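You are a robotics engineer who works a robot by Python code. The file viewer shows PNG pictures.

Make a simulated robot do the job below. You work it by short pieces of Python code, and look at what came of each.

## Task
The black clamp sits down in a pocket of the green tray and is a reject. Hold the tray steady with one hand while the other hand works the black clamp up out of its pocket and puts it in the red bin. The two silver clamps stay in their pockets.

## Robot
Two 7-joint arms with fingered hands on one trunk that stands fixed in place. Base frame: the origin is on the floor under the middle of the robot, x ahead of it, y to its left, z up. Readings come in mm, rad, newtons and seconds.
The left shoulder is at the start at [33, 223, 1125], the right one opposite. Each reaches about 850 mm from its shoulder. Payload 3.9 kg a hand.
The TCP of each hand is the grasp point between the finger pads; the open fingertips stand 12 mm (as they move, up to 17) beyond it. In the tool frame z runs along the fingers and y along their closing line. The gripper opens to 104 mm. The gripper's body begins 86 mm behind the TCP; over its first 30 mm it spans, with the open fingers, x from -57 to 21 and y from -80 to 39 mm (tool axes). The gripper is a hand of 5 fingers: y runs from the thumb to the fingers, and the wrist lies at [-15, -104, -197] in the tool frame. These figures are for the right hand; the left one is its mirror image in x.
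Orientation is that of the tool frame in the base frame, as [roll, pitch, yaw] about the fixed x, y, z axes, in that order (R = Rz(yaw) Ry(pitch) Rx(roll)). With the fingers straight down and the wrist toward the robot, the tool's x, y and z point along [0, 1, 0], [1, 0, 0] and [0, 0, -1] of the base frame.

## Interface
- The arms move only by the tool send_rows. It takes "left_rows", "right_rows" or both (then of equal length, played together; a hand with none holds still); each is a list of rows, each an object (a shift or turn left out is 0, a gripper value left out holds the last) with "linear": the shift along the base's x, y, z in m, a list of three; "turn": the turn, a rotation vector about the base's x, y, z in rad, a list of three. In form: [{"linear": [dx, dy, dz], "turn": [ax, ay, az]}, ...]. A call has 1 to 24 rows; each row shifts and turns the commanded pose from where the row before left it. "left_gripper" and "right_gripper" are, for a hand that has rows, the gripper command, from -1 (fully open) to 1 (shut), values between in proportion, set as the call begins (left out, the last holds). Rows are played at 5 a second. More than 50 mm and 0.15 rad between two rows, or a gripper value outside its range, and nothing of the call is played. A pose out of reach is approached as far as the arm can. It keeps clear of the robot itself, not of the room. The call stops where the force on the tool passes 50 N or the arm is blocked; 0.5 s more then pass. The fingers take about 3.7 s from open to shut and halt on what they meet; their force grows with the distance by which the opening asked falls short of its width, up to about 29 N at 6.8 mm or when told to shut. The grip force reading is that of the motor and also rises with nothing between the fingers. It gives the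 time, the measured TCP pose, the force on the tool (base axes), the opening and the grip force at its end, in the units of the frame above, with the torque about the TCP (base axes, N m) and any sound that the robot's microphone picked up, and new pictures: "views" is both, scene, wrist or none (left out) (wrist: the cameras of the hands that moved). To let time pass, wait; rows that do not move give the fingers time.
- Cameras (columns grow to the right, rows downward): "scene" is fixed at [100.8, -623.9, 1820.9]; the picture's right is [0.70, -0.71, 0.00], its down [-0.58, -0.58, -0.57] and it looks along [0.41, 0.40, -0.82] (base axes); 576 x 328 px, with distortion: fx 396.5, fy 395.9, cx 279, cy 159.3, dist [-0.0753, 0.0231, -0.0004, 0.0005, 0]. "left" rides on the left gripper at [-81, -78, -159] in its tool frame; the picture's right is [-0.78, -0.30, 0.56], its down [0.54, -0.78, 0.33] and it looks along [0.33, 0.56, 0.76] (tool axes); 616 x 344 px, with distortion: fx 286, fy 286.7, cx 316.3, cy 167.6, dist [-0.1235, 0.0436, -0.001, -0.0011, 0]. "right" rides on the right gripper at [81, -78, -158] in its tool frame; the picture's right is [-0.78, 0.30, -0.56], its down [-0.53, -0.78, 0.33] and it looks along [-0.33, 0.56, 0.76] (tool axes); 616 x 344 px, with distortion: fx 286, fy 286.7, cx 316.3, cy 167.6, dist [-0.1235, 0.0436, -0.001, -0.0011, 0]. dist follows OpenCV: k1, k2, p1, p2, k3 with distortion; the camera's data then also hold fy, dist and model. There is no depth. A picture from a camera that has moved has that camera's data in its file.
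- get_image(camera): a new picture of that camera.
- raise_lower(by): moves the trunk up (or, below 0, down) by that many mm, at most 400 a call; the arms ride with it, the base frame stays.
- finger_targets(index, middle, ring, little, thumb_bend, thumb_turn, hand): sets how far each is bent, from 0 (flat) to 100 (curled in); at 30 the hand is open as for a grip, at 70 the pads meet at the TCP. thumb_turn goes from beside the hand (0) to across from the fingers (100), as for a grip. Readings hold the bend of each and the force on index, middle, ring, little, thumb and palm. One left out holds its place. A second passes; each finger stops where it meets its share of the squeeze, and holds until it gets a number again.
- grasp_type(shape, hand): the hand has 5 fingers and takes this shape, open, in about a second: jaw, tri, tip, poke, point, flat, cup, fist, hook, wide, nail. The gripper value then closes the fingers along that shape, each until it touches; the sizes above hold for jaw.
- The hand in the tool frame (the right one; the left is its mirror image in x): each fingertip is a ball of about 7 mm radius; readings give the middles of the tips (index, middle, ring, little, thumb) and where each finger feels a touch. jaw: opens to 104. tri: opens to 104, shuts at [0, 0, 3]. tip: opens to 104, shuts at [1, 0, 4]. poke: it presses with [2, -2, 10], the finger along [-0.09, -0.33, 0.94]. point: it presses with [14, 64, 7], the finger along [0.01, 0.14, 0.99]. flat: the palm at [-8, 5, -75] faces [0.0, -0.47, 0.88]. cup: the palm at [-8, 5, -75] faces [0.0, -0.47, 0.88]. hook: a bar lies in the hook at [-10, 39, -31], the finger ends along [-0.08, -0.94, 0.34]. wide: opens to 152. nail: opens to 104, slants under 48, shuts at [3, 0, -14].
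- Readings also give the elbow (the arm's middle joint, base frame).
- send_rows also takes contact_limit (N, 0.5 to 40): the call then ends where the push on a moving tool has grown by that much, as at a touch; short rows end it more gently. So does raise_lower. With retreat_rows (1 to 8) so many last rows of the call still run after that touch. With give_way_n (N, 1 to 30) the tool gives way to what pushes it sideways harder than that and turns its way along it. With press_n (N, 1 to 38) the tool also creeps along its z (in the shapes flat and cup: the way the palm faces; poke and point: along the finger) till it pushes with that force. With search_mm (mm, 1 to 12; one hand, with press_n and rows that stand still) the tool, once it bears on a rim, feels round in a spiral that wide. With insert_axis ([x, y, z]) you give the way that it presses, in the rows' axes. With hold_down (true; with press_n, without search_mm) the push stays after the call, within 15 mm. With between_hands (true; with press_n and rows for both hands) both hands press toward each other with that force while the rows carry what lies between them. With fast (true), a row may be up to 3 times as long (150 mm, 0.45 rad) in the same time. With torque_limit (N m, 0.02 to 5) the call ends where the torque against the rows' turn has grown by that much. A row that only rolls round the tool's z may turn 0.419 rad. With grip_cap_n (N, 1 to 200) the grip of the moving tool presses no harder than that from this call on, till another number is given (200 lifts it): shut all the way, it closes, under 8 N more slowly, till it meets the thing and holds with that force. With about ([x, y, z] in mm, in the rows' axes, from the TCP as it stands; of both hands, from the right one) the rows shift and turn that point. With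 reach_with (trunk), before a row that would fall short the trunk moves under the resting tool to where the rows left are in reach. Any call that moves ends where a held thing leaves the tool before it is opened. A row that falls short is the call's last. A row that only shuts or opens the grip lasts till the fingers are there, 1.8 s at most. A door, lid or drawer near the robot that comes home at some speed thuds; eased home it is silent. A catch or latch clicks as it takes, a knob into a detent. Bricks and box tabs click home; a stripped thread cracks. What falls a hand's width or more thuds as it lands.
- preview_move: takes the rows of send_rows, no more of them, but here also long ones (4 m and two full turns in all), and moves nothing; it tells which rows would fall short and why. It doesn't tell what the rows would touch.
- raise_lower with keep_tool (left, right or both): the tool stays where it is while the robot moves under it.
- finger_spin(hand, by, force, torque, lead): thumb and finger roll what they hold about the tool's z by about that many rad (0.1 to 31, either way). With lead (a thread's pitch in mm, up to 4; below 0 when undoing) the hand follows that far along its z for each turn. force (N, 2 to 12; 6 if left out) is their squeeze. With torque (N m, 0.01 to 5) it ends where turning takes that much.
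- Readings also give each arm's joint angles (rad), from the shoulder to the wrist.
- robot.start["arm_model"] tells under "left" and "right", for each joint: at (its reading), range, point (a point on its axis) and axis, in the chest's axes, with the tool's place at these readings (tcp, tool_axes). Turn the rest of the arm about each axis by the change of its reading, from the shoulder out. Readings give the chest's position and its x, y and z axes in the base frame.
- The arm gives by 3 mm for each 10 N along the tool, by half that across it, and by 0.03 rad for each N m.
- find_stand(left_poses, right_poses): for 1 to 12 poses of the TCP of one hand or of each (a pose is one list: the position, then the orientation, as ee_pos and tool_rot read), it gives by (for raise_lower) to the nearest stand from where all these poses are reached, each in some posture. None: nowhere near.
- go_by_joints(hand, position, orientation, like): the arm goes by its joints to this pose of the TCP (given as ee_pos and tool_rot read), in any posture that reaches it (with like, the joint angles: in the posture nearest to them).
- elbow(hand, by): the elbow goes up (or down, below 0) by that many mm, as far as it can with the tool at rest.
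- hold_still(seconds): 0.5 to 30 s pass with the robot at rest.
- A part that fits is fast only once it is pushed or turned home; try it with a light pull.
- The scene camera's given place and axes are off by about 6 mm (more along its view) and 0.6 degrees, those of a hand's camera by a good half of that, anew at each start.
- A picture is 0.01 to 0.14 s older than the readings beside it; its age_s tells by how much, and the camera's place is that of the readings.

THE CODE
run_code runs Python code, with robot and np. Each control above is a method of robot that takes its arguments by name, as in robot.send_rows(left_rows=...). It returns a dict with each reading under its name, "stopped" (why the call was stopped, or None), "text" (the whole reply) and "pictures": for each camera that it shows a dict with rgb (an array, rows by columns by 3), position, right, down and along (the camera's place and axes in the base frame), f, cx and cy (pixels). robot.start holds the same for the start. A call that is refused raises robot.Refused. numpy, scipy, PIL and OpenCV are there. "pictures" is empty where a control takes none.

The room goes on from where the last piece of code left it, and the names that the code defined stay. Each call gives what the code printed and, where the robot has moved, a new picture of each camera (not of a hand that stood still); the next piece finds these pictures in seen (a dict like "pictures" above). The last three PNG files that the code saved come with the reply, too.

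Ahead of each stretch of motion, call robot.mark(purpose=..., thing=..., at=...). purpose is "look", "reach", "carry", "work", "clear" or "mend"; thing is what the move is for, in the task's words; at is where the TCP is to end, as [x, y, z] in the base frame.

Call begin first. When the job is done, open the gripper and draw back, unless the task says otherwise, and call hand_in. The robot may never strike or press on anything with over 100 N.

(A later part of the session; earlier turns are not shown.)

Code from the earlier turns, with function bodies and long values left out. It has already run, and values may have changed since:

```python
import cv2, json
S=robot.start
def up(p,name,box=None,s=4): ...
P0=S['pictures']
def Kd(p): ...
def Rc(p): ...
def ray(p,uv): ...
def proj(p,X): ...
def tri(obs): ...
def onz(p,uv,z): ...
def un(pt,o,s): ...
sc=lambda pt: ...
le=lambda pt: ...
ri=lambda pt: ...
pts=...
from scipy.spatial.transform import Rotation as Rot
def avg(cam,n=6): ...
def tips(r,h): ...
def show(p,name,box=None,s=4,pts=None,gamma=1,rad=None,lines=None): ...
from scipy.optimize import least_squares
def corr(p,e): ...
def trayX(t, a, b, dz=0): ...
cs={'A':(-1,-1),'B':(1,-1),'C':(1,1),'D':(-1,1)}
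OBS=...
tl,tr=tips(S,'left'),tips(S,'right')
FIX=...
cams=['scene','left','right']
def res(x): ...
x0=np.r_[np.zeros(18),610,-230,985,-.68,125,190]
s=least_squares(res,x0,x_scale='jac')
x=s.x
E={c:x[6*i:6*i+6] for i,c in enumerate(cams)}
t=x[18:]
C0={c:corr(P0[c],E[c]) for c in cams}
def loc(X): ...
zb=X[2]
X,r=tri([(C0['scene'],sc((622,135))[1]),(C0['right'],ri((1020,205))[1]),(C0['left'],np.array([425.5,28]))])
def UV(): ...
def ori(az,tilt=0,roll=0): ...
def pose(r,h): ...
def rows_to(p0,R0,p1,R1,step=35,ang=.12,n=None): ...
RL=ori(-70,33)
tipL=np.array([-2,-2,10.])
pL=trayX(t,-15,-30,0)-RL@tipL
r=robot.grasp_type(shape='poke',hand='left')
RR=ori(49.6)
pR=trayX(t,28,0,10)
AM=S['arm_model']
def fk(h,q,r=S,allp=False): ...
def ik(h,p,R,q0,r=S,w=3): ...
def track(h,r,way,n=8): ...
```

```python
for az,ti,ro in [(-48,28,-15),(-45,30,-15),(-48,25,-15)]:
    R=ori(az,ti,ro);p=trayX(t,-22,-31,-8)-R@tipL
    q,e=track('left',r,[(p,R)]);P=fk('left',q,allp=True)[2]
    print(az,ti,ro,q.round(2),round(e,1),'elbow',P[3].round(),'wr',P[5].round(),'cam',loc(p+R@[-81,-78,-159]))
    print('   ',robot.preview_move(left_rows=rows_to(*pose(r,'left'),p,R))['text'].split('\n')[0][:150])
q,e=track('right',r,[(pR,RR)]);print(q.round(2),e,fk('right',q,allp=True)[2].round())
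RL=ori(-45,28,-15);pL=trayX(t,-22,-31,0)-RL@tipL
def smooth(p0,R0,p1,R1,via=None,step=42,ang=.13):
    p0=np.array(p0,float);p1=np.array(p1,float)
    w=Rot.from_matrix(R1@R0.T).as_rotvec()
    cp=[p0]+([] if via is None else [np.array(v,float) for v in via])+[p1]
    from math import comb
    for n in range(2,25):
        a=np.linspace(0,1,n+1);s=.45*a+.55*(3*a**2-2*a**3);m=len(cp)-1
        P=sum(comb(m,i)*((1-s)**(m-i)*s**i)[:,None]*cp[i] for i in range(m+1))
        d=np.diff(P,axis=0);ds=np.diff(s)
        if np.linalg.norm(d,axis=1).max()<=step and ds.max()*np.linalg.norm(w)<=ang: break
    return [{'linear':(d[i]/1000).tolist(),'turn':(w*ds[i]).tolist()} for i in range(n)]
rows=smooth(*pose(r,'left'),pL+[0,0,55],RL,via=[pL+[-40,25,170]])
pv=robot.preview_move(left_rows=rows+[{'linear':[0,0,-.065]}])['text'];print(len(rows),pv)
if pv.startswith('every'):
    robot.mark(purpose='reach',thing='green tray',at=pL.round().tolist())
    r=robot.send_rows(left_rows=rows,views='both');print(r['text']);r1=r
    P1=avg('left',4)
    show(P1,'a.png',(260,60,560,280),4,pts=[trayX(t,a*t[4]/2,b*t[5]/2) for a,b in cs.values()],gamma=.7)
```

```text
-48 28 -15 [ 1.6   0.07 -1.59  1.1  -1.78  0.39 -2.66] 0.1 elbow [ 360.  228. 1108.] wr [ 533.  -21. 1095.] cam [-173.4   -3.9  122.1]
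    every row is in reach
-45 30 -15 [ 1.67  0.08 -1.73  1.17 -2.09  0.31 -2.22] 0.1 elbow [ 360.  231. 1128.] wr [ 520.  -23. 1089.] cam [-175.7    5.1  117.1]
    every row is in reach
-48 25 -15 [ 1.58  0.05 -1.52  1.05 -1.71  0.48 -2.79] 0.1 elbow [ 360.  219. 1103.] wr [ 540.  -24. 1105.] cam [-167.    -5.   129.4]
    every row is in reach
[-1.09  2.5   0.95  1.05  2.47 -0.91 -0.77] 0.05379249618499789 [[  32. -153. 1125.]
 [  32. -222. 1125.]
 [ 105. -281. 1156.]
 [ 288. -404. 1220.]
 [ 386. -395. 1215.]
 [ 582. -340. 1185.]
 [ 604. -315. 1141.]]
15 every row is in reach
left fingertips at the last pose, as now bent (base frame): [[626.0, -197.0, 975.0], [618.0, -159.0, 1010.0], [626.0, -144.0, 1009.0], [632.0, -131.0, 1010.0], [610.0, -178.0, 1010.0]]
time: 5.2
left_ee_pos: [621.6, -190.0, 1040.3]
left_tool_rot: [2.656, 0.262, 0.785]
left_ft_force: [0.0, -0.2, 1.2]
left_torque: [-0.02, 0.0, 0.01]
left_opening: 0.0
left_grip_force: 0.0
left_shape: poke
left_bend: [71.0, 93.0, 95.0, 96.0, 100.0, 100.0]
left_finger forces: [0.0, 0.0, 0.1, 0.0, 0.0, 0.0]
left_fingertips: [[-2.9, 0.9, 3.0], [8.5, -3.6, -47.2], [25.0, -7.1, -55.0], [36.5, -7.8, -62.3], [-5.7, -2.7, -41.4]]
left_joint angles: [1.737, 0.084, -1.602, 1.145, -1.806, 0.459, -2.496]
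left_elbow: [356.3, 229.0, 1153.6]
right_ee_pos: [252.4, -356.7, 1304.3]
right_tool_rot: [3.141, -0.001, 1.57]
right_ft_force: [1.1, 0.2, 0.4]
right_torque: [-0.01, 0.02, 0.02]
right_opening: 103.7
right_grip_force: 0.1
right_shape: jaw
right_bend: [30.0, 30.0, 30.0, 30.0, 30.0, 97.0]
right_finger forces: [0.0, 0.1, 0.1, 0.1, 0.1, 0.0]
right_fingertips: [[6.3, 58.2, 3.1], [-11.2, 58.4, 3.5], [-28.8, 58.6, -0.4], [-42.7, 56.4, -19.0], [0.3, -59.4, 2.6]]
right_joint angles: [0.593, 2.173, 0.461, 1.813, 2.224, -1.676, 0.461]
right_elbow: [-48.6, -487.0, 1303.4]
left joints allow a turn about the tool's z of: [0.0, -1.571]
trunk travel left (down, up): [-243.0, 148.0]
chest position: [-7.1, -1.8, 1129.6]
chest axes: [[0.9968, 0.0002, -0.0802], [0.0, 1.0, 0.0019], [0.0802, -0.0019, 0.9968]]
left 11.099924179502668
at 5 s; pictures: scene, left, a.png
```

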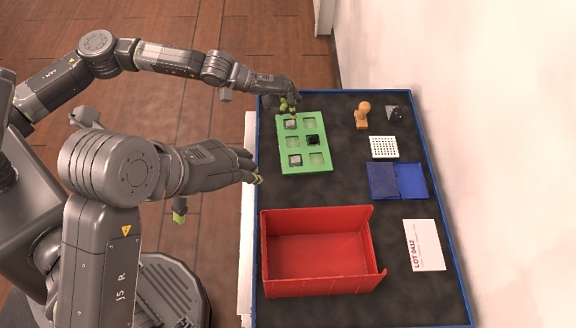

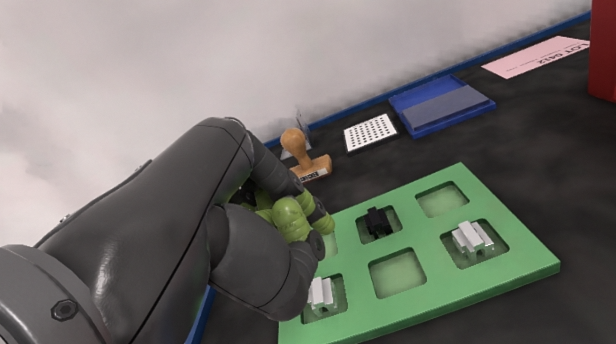

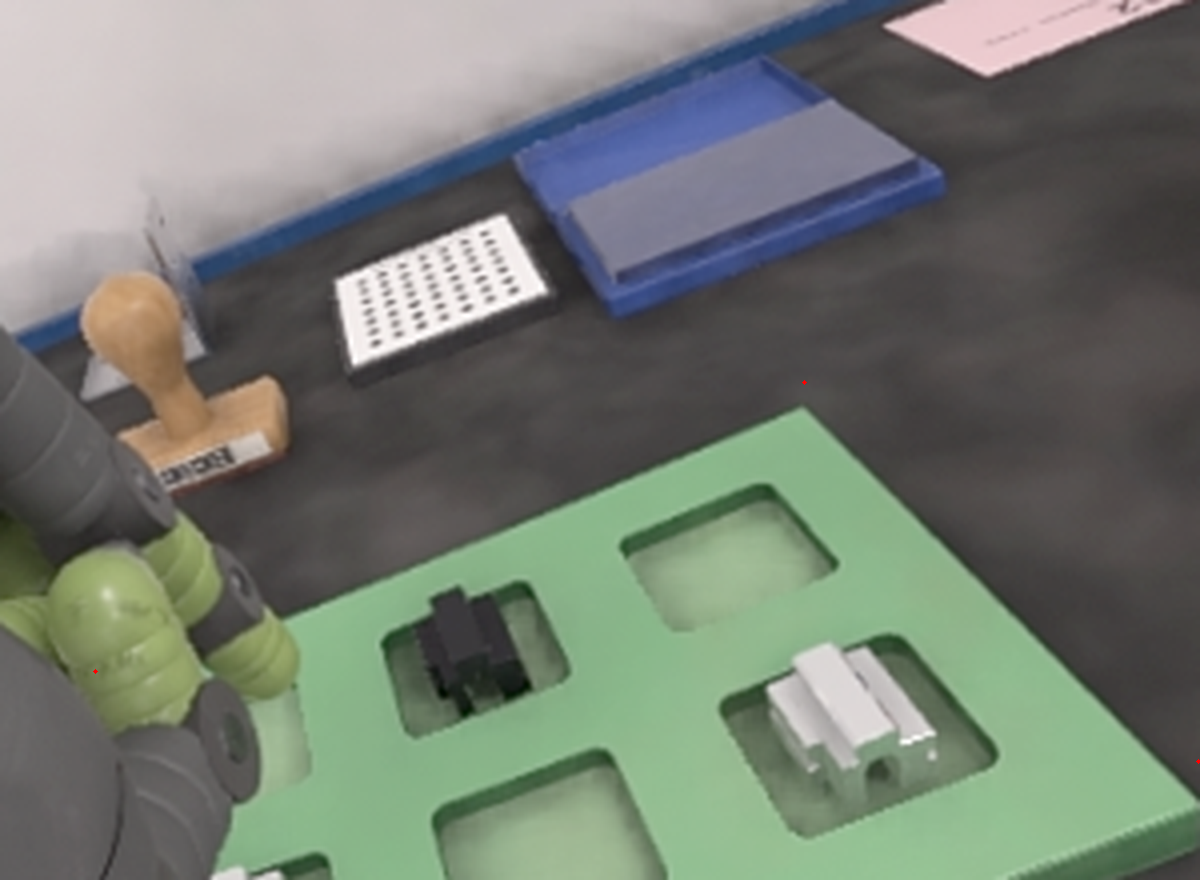

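```python
P1=avg('left',6); SC1=avg('scene',3)
print(P1['position'],r1['pictures']['left']['position'])
show(P1,'a.png',(435,210,515,275),14,gamma=1.1)
show(P1,'b.png',(345,195,415,250),16,gamma=.45)
show(P1,'c.png',(270,150,570,344),4,gamma=.8)
```

```text
left 11.363551419510722
scene 0.8142255250677507
[ 484.7 -124.2 1162.2] [ 484.7 -124.2 1162.2]
at 5 s; pictures: a.png, b.png, c.png
```

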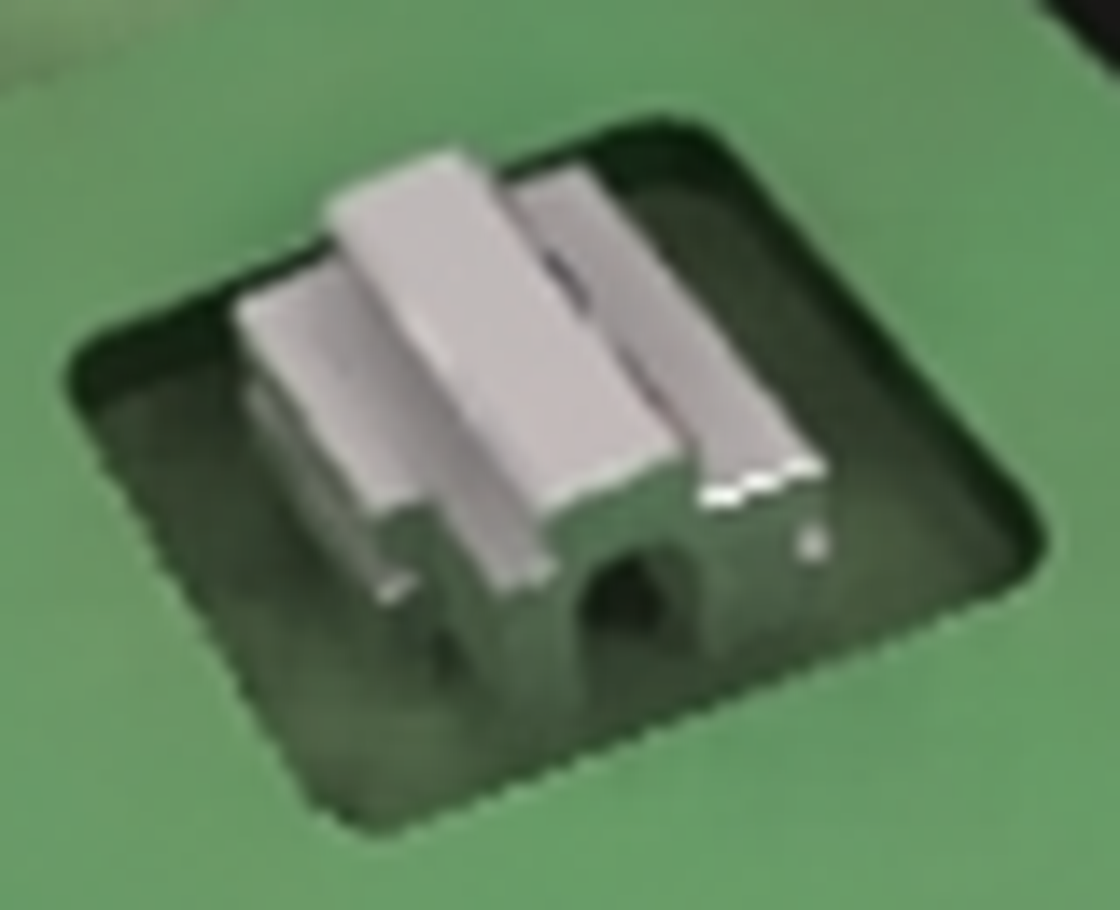

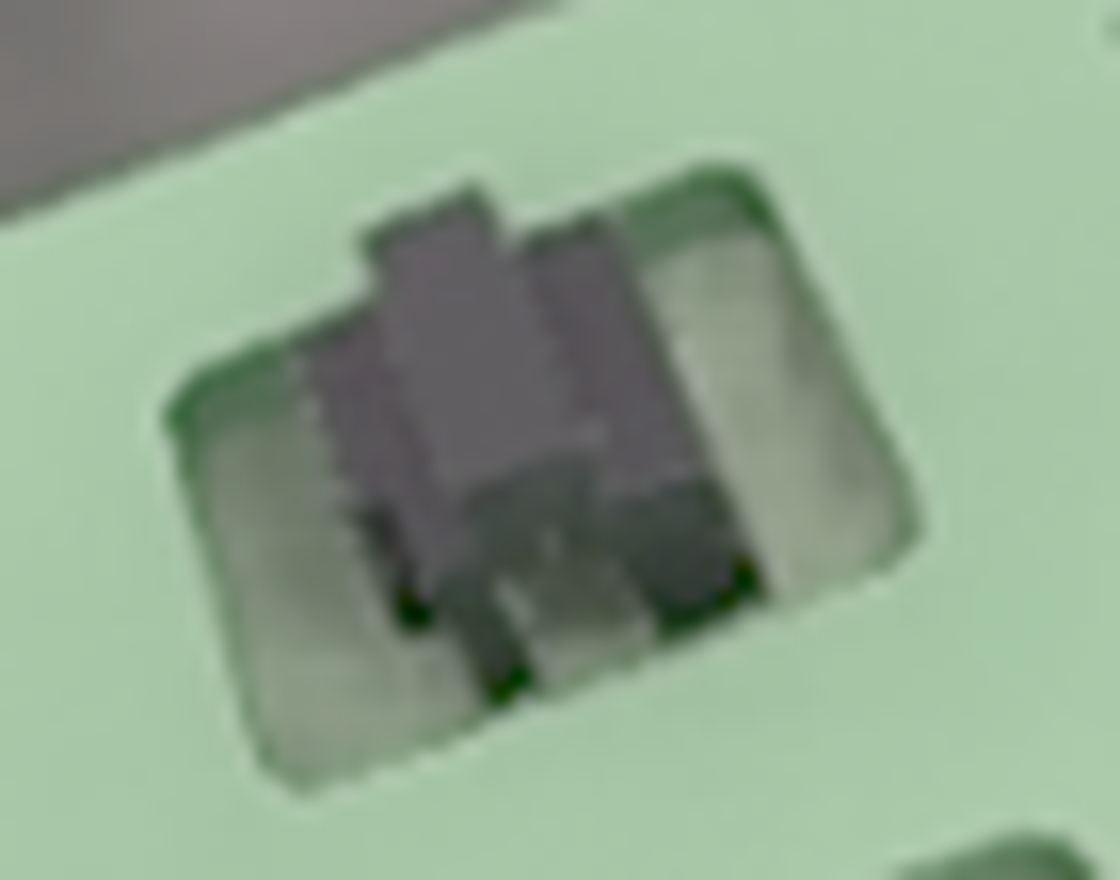

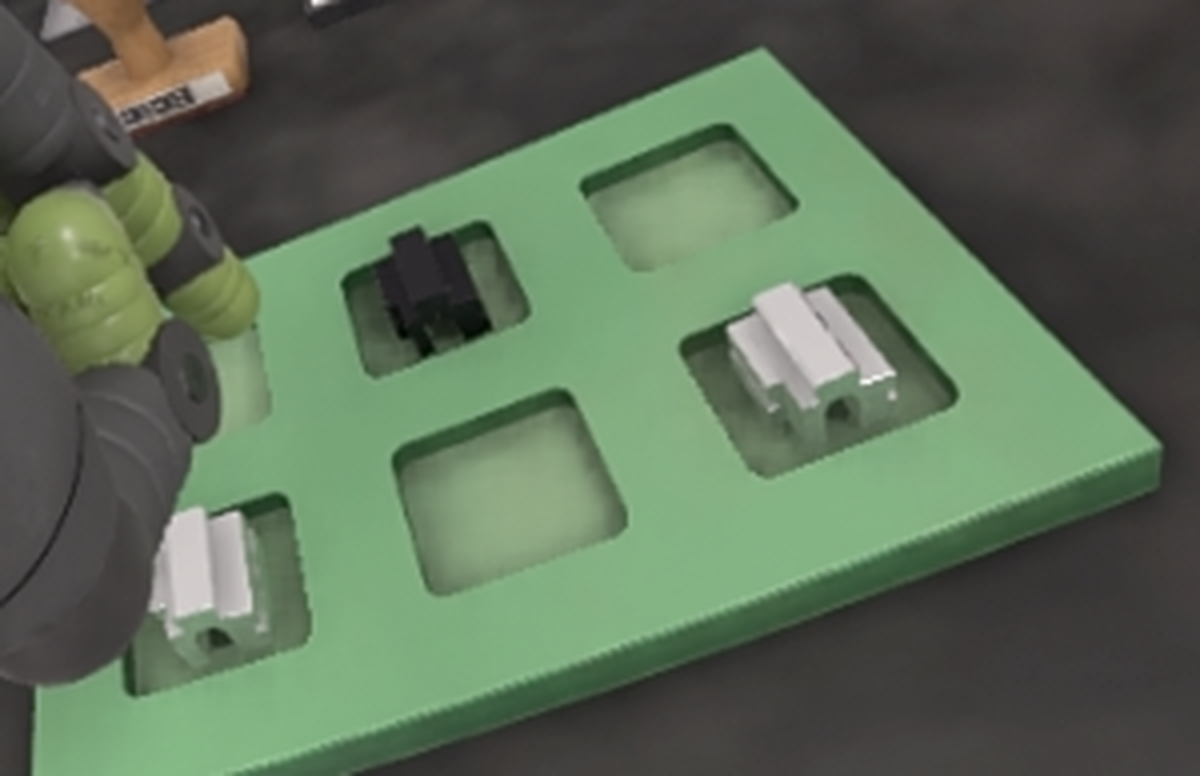

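```python
c1=lambda q:un(q,(270,150),4)
OBS+=[('left',P1,c1((765,46)),'C'),('left',P1,c1((1162,444)),'D')]
FIX.append(('left',P1,c1((220,300)),tips(r1,'left')[0],1.5))
# edge points: (cam,pic,uv,axis,sign)
EDG=[('left',P1,c1((35,760)),1,-1),('left',P1,c1((37,700)),1,-1),('left',P1,c1((260,758)),0,-1),('left',P1,c1((700,605)),0,-1),('left',P1,c1((260,253)),0,1),('left',P1,c1((500,156)),0,1)]
def res(x):
    E={c:x[6*i:6*i+6] for i,c in enumerate(cams)}; t=x[18:]; r=[]
    u=np.array([np.cos(t[3]),np.sin(t[3]),0]);v=np.array([u[1],-u[0],0])
    for c,p,uv,k in OBS: r+=list((proj(corr(p,E[c]),trayX(t,cs[k][0]*t[4]/2,cs[k][1]*t[5]/2))[0]-uv)/.5)
    for c,p,uv,ax,sg in EDG:
        X=onz(corr(p,E[c]),uv,t[2])-t[:3]; r.append((X@[u,v][ax]-sg*t[4+ax]/2)/.7)
    for c,p,uv,X,s in FIX: r+=list((proj(corr(p,E[c]),X)[0]-uv)/s)
    for c in cams:
        k=1 if c=='scene' else .55
        r+=list(E[c][:3]/(np.array([6,6,10])*k))+list(E[c][3:]/(.0105*k))
    if ZT: r.append((t[2]-ZT[0])/ZT[1])
    return np.array(r)
ZT=None
def fit():
    global x,E,t
    s=least_squares(res,x,x_scale='jac');x=s.x;print(x[:18].reshape(3,6).round(3),x[18:].round(3),s.cost,np.sqrt(np.diag(np.linalg.inv(s.jac.T@s.jac)))[18:].round(2))
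    E={c:x[6*i:6*i+6] for i,c in enumerate(cams)};t=x[18:]
fit()
L1=corr(P1,E['left']);C0={c:corr(P0[c],E[c]) for c in cams}
for q in [(338,275),(488,215),(533,318),(368,383),(388,453),(570,382),(632,525),(432,601),(675,345),(858,267),(964,401),(760,483),(290,488),(315,642),(127,700)]: print(loc(onz(L1,c1(q),t[2])))
for h in [6,8,10,12]:
    print(h,'rib s2',[loc(onz(L1,un(q,(435,210),14),t[2]+h))[:2] for q in [(325,205),(455,148),(685,450),(545,520)]])
    print(h,'rib bk',[loc(onz(L1,un(q,(345,195),16),t[2]+h))[:2] for q in [(360,240),(478,183),(590,440),(462,490)]])
for h in [3,5,7]:
    print(h,'sh s2',[loc(onz(L1,un(q,(435,210),14),t[2]+h))[:2] for q in [(235,305),(582,165),(826,468),(500,588),(372,517)]])
    print(h,'sh bk',[loc(onz(L1,un(q,(345,195),16),t[2]+h))[:2] for q in [(288,345),(605,212),(718,478),(425,592),(345,512)]])
```

```text
[[ 8.725  0.06   6.445  0.006 -0.015 -0.007]
 [ 0.748 -2.307  6.406  0.002  0.001 -0.003]
 [ 0.201 -2.294  7.26   0.001  0.002 -0.003]] [ 621.28  -231.666  971.015   -0.708  129.474  200.386] 16.153244404180857 [1.41 1.08 1.38 0.   0.76 0.93]
[ 45.5 -20.    0. ]
[45.6 19.2  0. ]
[ 9.5 18.5  0. ]
[  9.1 -20.    0. ]
[-10.8 -19.8   0. ]
[-10.2  19.8   0. ]
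[-45.1  19.    0. ]
[-46.  -19.3   0. ]
[-11.1  41.8   0. ]
[-10.   80.9   0. ]
[-45.6  80.    0. ]
[-46.1  42.3   0. ]
[-10.7 -41.7   0. ]
[-46.2 -42.2   0. ]
[-45.8 -80.6   0. ]
6 rib s2 [array([-12.4,  58.3]), array([-12.1,  66.2]), array([-35.7,  66.2]), array([-36.5,  58.2])]
6 rib bk [array([43.7, -4.8]), array([44.6,  3. ]), array([21. ,  3.6]), array([21., -4.])]
8 rib s2 [array([-14.1,  57.8]), array([-13.8,  65.5]), array([-37.1,  65.6]), array([-37.9,  57.7])]
8 rib bk [array([41.4, -4.6]), array([42.2,  3.1]), array([18.9,  3.7]), array([18.9, -3.9])]
10 rib s2 [array([-15.8,  57.2]), array([-15.5,  64.9]), array([-38.6,  64.9]), array([-39.3,  57.1])]
10 rib bk [array([39.1, -4.5]), array([39.9,  3.1]), array([16.9,  3.7]), array([16.9, -3.7])]
12 rib s2 [array([-17.5,  56.7]), array([-17.2,  64.3]), array([-40. ,  64.3]), array([-40.8,  56.6])]
12 rib bk [array([36.8, -4.4]), array([37.6,  3.2]), array([14.8,  3.8]), array([14.8, -3.6])]
3 sh s2 [array([-14.1,  51.7]), array([-14. ,  72.3]), array([-37.6,  72.5]), array([-37.1,  55.1]), array([-30.3,  51.6])]
3 sh bk [array([ 40.8, -11.1]), array([41.3,  9.3]), array([17.7,  9.4]), array([17.7, -8. ]), array([ 25.8, -10.9])]
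5 sh s2 [array([-15.7,  51.3]), array([-15.7,  71.6]), array([-39. ,  71.8]), array([-38.5,  54.6]), array([-31.8,  51.2])]
5 sh bk [array([ 38.5, -10.9]), array([39.1,  9.3]), array([15.7,  9.4]), array([15.7, -7.8]), array([ 23.8, -10.7])]
7 sh s2 [array([-17.4,  50.8]), array([-17.3,  70.9]), array([-40.4,  71.1]), array([-39.9,  54.1]), array([-33.3,  50.7])]
7 sh bk [array([ 36.3, -10.7]), array([36.9,  9.3]), array([13.7,  9.3]), array([13.7, -7.7]), array([ 21.7, -10.5])]
at 5 s; pictures: none, as the robot has not moved
```

```python
tipc=np.array(r['left_fingertips'][0])
pL=trayX(t,-21,-30.5,7)-RL@tipc
robot.mark(purpose='reach',thing='green tray',at=pL.round().tolist())
p0,R0=pose(r,'left')
r=robot.send_rows(left_rows=smooth(p0,R0,pL+[0,0,6],R0,step=18),views='wrist');r2=r
print(r['left_ee_pos'],r['left_ft_force'],r['stopped'],loc(tips(r,'left')[0]))
robot.mark(purpose='work',thing='green tray',at=pL.round().tolist())
r=robot.send_rows(left_rows=[{}]*8,press_n=14,insert_axis=[0,0,-1],hold_down=True,views='both');print(r['text']);r3=r
print(loc(tips(r,'left')[0]))
P2=avg('left',5)
def clampbox(c=(27.5,-.5)):
    return [[trayX(t,c[0]+a*11.5,c[1]+b*w,h) for a,b in [(-1,-1),(1,-1),(1,1),(-1,1),(-1,-1)]] for w,h in [(10.2,5.5),(3.8,10.5)]]
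def trayl(): return [[trayX(t,a*t[4]/2,b*t[5]/2) for a,b in [(-1,-1),(0,-1),(1,-1),(1,0),(1,1),(0,1),(-1,1),(-1,0),(-1,-1)]]]
show(corr(P2,E['left']),'a.png',(250,90,610,320),4,lines=clampbox()+trayl(),gamma=.7)
```

```text
[624.7, -188.3, 985.3] [0.1, 0.0, 0.3] None [-23.7 -31.6  12.9]
time: 9.2
left_ee_pos: [622.8, -189.2, 979.3]
left_tool_rot: [2.639, 0.264, 0.78]
left_ft_force: [-0.1, -0.5, 13.7]
left_mean force: [-0.85, 0.57, 10.13]
left_still pressing with: 14
left_torque: [-0.07, -0.07, -0.03]
left_opening: 0.0
left_grip_force: 0.1
left_shape: poke
left_bend: [70.0, 93.0, 95.0, 96.0, 100.0, 100.0]
left_finger forces: [13.4, 0.0, 0.1, 0.1, 0.1, 0.2]
left_fingertips: [[-1.7, 1.1, 3.5], [8.5, -3.6, -47.2], [25.0, -7.1, -55.0], [36.5, -7.8, -62.3], [-5.7, -2.7, -41.4]]
left_touch: [[3.2, 2.7, 9.2], -, -, -, -]
left_joint angles: [1.625, 0.084, -1.641, 1.141, -1.96, 0.361, -2.419]
left_elbow: [359.9, 232.8, 1115.5]
right_ee_pos: [249.8, -356.2, 1305.1]
right_tool_rot: [3.14, -0.001, 1.57]
right_ft_force: [-0.6, -0.1, -0.1]
right_mean force: [-0.11, 0.17, -0.16]
right_torque: [0.03, 0.0, -0.03]
right_opening: 103.7
right_grip_force: 0.1
right_shape: jaw
right_bend: [30.0, 30.0, 30.0, 30.0, 30.0, 97.0]
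right_finger forces: [0.0, 0.0, 0.0, 0.1, 0.1, 0.0]
right_fingertips: [[6.3, 58.2, 3.1], [-11.2, 58.4, 3.5], [-28.8, 58.6, -0.4], [-42.7, 56.4, -19.0], [0.3, -59.4, 2.6]]
right_joint angles: [0.595, 2.171, 0.461, 1.813, 2.222, -1.676, 0.461]
right_elbow: [-48.6, -487.0, 1303.4]
left joints allow a turn about the tool's z of: [0.0, -1.571]
trunk travel left (down, up): [-243.0, 148.0]
chest position: [-8.0, -1.3, 1127.3]
chest axes: [[0.9969, 0.0, -0.0783], [0.0001, 1.0, 0.0014], [0.0783, -0.0014, 0.9969]]
[-24.  -30.7   6.3]
left 4.88271575807913
at 9 s; pictures: scene, left, a.png
```

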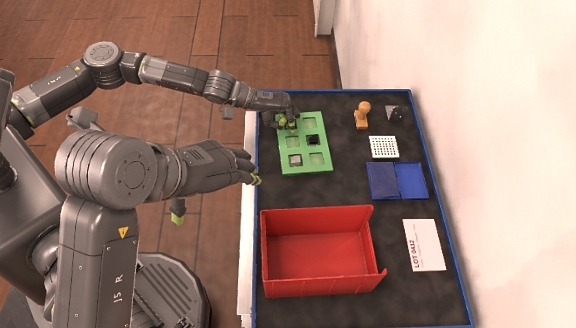

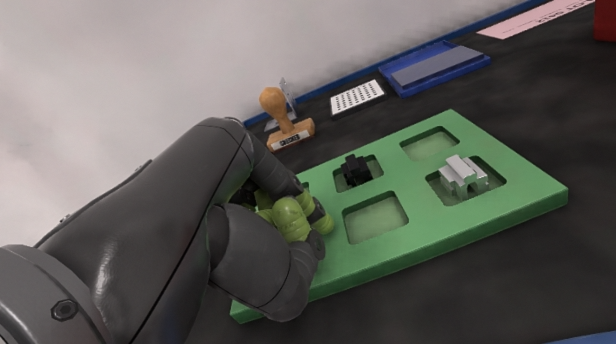

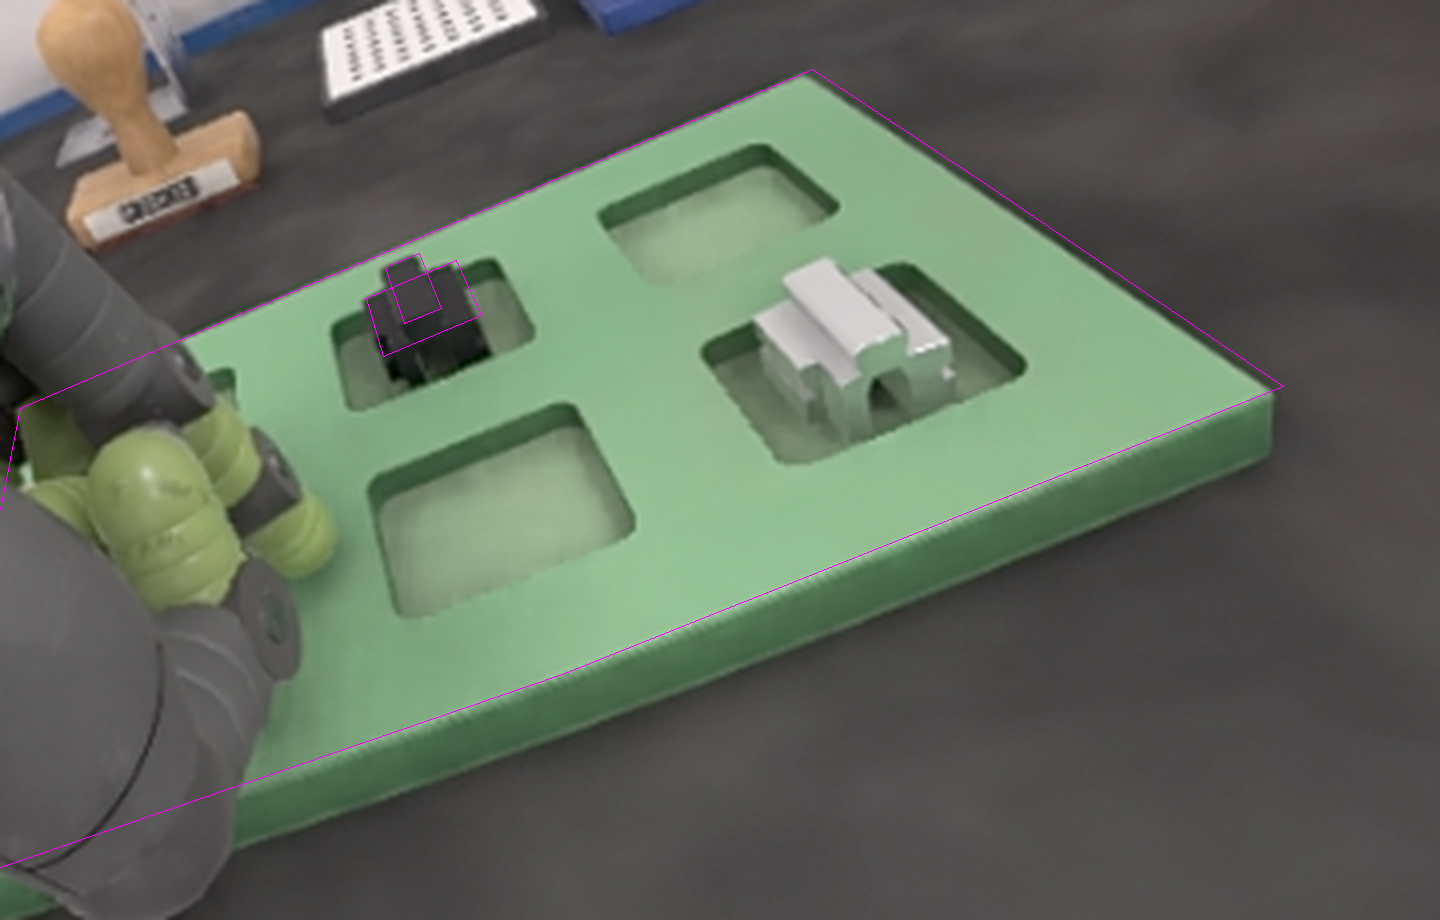

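```python
c2=lambda q:un(q,(250,90),4)
OBS+=[('left',P2,c2((803,73)),'C'),('left',P2,c2((1274,393)),'D')]
ZT=(970.2,.7);fit()
L1=corr(P1,E['left']);L2=corr(P2,E['left'])
for a,b in [((360,240),(380,267)),((478,183),(416,254)),((288,345),(363,298)),((605,212),(452,263))]:
    X,e=tri([(L1,un(a,(345,195),16)),(L2,c2(b))]);print('bk',loc(X),e)
for a,b in [((325,205),(782,277)),((455,148),(831,257)),((685,450),(903,333)),((545,520),(855,356)),((235,305),(751,318)),((826,468),(952,342))]:
    X,e=tri([(L1,un(a,(435,210),14)),(L2,c2(b))]);print('s2',loc(X),e)
rib=np.mean([onz(L1,un(q,(345,195),16),t[2]+10.5) for q in [(360,240),(478,183),(590,440),(462,490)]],0);print(rib,loc(rib))
RR=ori(np.degrees(t[3])+90);u,v=UV()
pG=np.r_[(rib+2*u)[:2],t[2]+14]
robot.mark(purpose='reach',thing='black clamp',at=pG.round().tolist())
r=robot.grasp_type(shape='tip',hand='right');print(r['right_fingertips'],r['left_ft_force'])
rows=smooth(*pose(r,'right'),pG+[0,0,32]+10*v,RR,via=[pG+50*v+15*u+[0,0,200]])
pv=robot.preview_move(right_rows=rows+[{'linear':[0,0,-.035]}])['text'];print(len(rows),pv)
if pv.startswith('every'):
    r=robot.send_rows(right_rows=rows,right_gripper=1-2*28/104,views='both');print(r['text']);r4=r
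    PR=avg('right',6);PL=avg('left',4)
    print([loc(X) for X in tips(r,'right')])
    show(corr(PL,E['left']),'a.png',(240,30,520,250),5,pts=tips(r,'right')[[0,4]],rad=7,lines=clampbox()+trayl(),gamma=.7)
    show(corr(PR,E['right']),'b.png',(160,110,460,344),4,pts=tips(r,'right')[[0,4]],rad=7,lines=clampbox()+trayl(),gamma=.7)
```

```text
[[ 8.694  0.337  5.315  0.006 -0.015 -0.007]
 [ 1.38  -2.099  5.201  0.     0.004 -0.006]
 [-0.049 -2.374  5.295  0.002  0.002 -0.004]] [ 622.152 -231.346  970.011   -0.709  130.782  201.259] 25.821736581833942 [1.01 0.85 0.6  0.   0.55 0.71]
bk [35.2 -4.  14. ] [array([-0.3,  0.1]), array([ 0.3, -0.1])]
bk [39.1  3.6 11.3] [array([-0.1,  0.1]), array([ 0.1, -0.1])]
bk [ 34.2 -10.    9.4] [array([ 0., -0.]), array([-0.,  0.])]
bk [37.8  9.7  6.7] [array([-0.2,  0.1]), array([ 0.2, -0.1])]
s2 [-17.3  57.3  11.8] [array([-0.6,  0.1]), array([ 0.7, -0.1])]
s2 [-16.9  65.5  11.5] [array([-0., -0.]), array([0., 0.])]
s2 [-38.7  65.7  10. ] [array([-0.6,  0. ]), array([ 0.7, -0.1])]
s2 [-39.9  57.6  10.5] [array([-0.6,  0. ]), array([ 0.7, -0.1])]
s2 [-16.3  51.4   5.8] [array([-0.9,  0.1]), array([ 1. , -0.2])]
s2 [-39.4  72.4   5.3] [array([-0.6,  0. ]), array([ 0.7, -0.1])]
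[ 643.42804056 -249.87008009  980.51085757] [28.2  0.2 10.5]
[[1.3, 58.8, 3.4], [-8.6, -4.7, -41.7], [-24.7, -8.7, -50.2], [-35.9, -9.3, -54.7], [0.3, -59.4, 2.6]] [0.1, -0.9, 12.4]
18 every row is in reach
right fingertips at the last pose, as now bent (base frame): [[677.0, -213.0, 978.0], [645.0, -267.0, 1023.0], [654.0, -280.0, 1031.0], [661.0, -289.0, 1036.0], [602.0, -303.0, 979.0]]
time: 14.8
left_ee_pos: [623.9, -189.0, 978.2]
left_tool_rot: [2.641, 0.265, 0.78]
left_ft_force: [-3.1, 2.1, 14.4]
left_still pressing with: 14
left_torque: [-0.05, -0.07, 0.0]
left_opening: 0.0
left_grip_force: 0.0
left_shape: poke
left_bend: [68.0, 93.0, 95.0, 96.0, 100.0, 100.0]
left_finger forces: [13.8, 0.0, 0.1, 0.0, 0.0, 0.1]
left_fingertips: [[-1.8, 3.9, 4.1], [8.5, -3.6, -47.2], [25.0, -7.1, -55.0], [36.5, -7.8, -62.3], [-5.7, -2.7, -41.4]]
left_touch: [[2.5, 5.7, 9.4], -, -, -, -]
left_joint angles: [1.627, 0.084, -1.641, 1.141, -1.96, 0.363, -2.417]
left_elbow: [363.8, 227.9, 1118.0]
right_ee_pos: [639.0, -258.1, 1016.8]
right_tool_rot: [3.14, 0.005, 2.432]
right_ft_force: [-0.8, 0.1, -1.0]
right_torque: [-0.01, -0.01, -0.03]
right_opening: 26.7
right_grip_force: 0.0
right_shape: tip
right_bend: [59.0, 93.0, 95.0, 96.0, 60.0, 100.0]
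right_finger forces: [0.0, 0.0, 0.0, 0.0, 0.1, 0.0]
right_fingertips: [[-0.9, 21.1, 3.9], [-8.7, -4.0, -47.1], [-25.2, -6.9, -54.7], [-36.3, -8.1, -62.2], [0.7, -22.3, 3.6]]
right_joint angles: [-1.068, 2.494, 1.005, 1.023, 2.426, -0.986, -0.738]
right_elbow: [284.6, -407.9, 1227.4]
right joints allow a turn about the tool's z of: [1.396, -0.175]
trunk travel left (down, up): [-243.0, 148.0]
chest position: [-6.9, -0.5, 1127.8]
chest axes: [[0.9968, 0.0001, -0.0799], [0.0, 1.0, 0.0006], [0.0799, -0.0006, 0.9968]]
right 4.324393750629215
left 6.266398935366959
[array([ 31.1, -11.8,  42.9]), array([38.7, 13.4, 93.9]), array([ 55.1,  16.3, 101.6]), array([ 66.2,  17.6, 109.2]), array([29.5, 31.6, 43.2])]
at 15 s; pictures: scene, right, a.png, b.png
```

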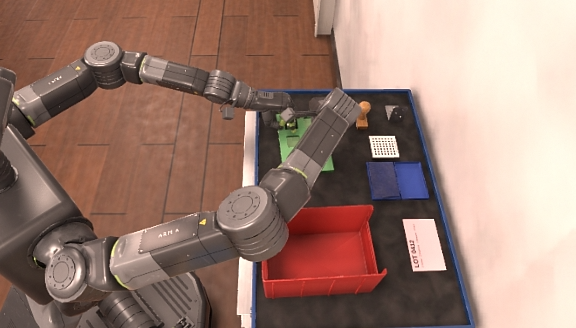

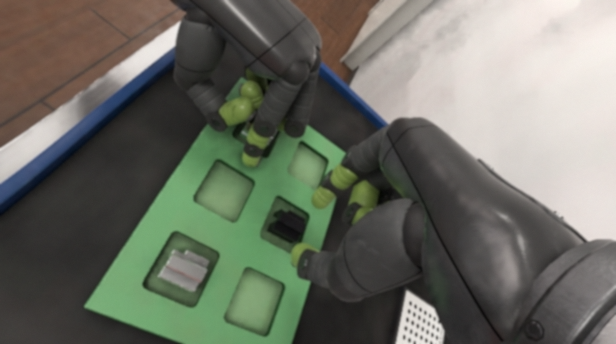

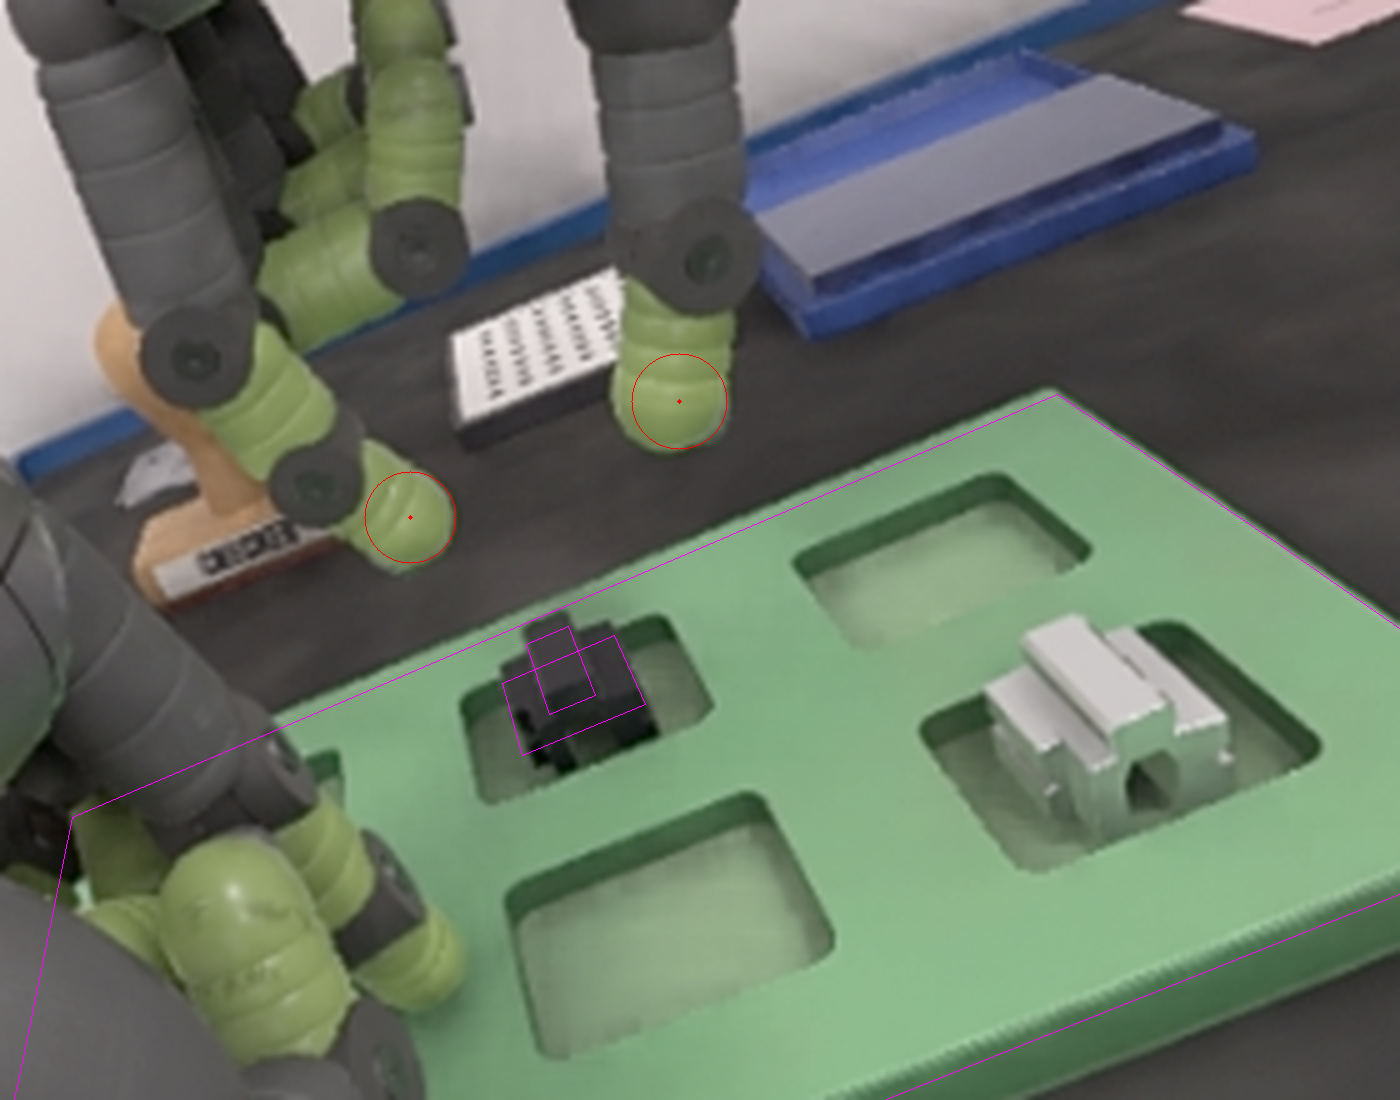

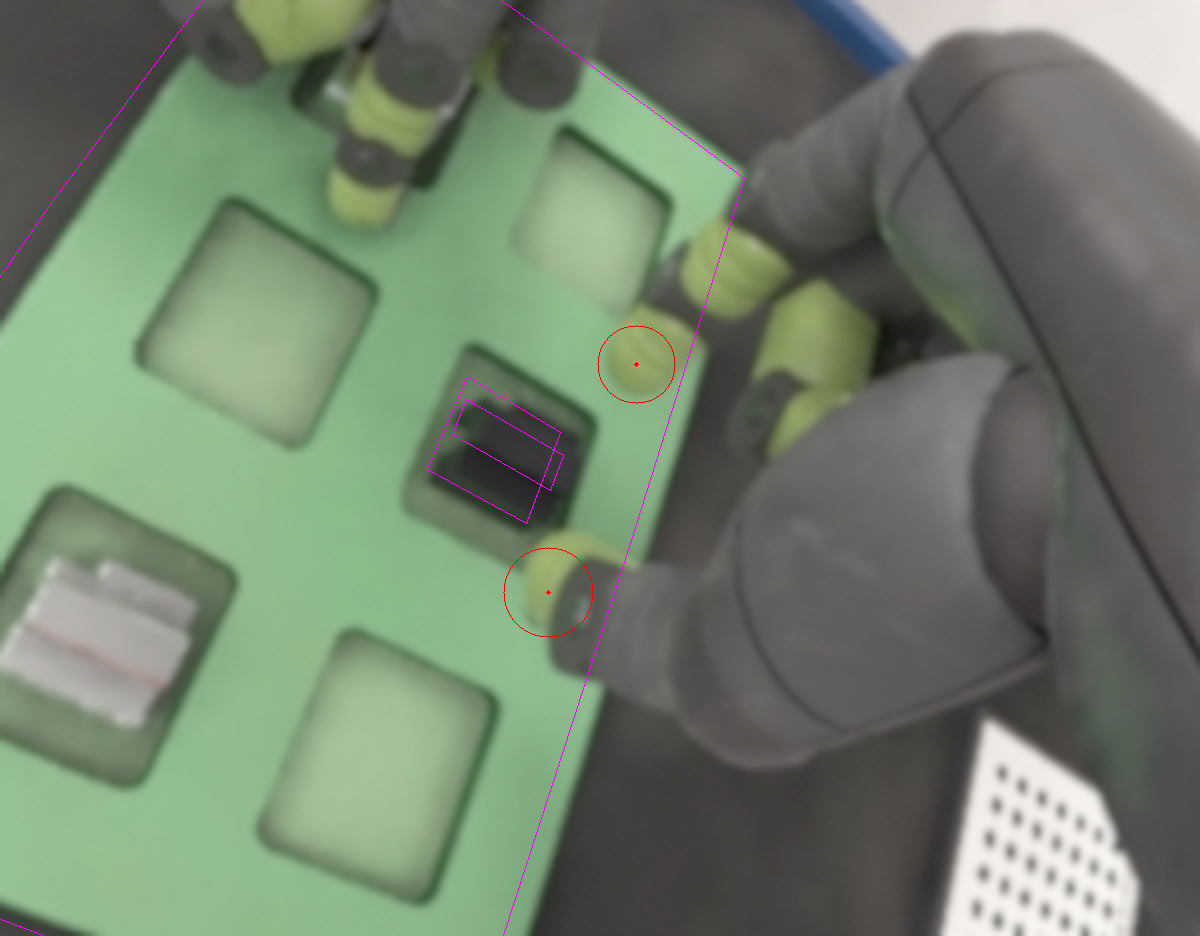

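```python
SC2=avg('scene',4)
def shift(a,b,box):
    g=lambda p:cv2.cvtColor(p['rgb'],cv2.COLOR_RGB2GRAY).astype(np.float32)
    x0,y0,x1,y1=box
    W=np.array([[1,0,x0],[0,1,y0]],np.float32)
    c,W=cv2.findTransformECC(g(a)[y0:y1,x0:x1],g(b),W,cv2.MOTION_TRANSLATION,(3,200,1e-6),None,3)
    return (W[:,2]-[x0,y0]).round(2),round(c,3)
print('scene tray corner',shift(SC1,SC2,(325,163,340,178)),'pad',shift(SC1,SC2,(385,130,405,165)))
for n,b in [('stamp',(262,85,318,140)),('plate',(328,75,392,120)),('pad',(375,40,495,100)),('trayC',(425,102,470,140)),('trayD',(540,175,580,212)),('blk',(335,145,390,195)),('s2',(425,150,510,205))]:
    print(n,shift(P2,PL,b))
L3=corr(PL,E['left']);R3=corr(PR,E['right'])
for X in [rib,trayX(t,-65,100),trayX(t,65,100),trayX(t,170,0)]: print('pred',(proj(L3,X)-proj(L2,X)).round(2))
c3=lambda q:un(q,(160,110),4)
for q in [(468,338),(600,420),(398,502),(228,193),(383,287),(300,457),(128,358),(348,622),(503,700),(430,913),(250,840),(55,478),(243,573),(135,797)]: print(loc(onz(R3,c3(q),t[2])))
print('D',loc(onz(R3,(84.5,307),t[2])))
print(loc(tips(r,'left')[0]))
show(R3,'a.png',(225,135,355,275),8,pts=np.vstack([tips(r,'right')[[0,4]],tips(r,'left')[0]]),rad=7,gamma=.5)
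show(L3,'b.png',(300,90,400,200),10,pts=np.vstack([tips(r,'right')[[0,4]],tips(r,'left')[0]]),rad=7,gamma=.5)
```

```text
scene 0.8181282463866305
scene tray corner (array([0.74, 0.05]), 0.993) pad (array([-0.  , -0.01]), 1.0)
stamp (array([-32.28,  12.56]), 0.544)
plate (array([-0.55, -0.18]), 0.717)
pad (array([ 1.53, -0.68]), 0.78)
trayC (array([-1.06, -1.19]), 0.99)
trayD (array([-2.92, -2.02]), 0.999)
blk (array([-0.82, -1.83]), 0.982)
s2 (array([-1.84, -1.92]), 0.986)
pred [[-0.63  0.78]]
pred [[-0.1   1.68]]
pred [[-0.48  0.82]]
pred [[-0.77  0.36]]
[ 14.8 -20.8   0. ]
[ 49.3 -20.4   0. ]
[15.1 16.2  0. ]
[-40.5 -20.2   0. ]
[ -5.7 -20.6   0. ]
[-5.4 17.6  0. ]
[-40.3  17.    0. ]
[15.5 40.   0. ]
[49.6 40.6  0. ]
[50.1 78.8  0. ]
[14.9 78.3  0. ]
[-40.4  40.5   0. ]
[-5.4 40.4  0. ]
[-5.3 78.8  0. ]
D [-59.4  98.4   0. ]
[-21.  -30.7   7. ]
at 15 s; pictures: a.png, b.png
```

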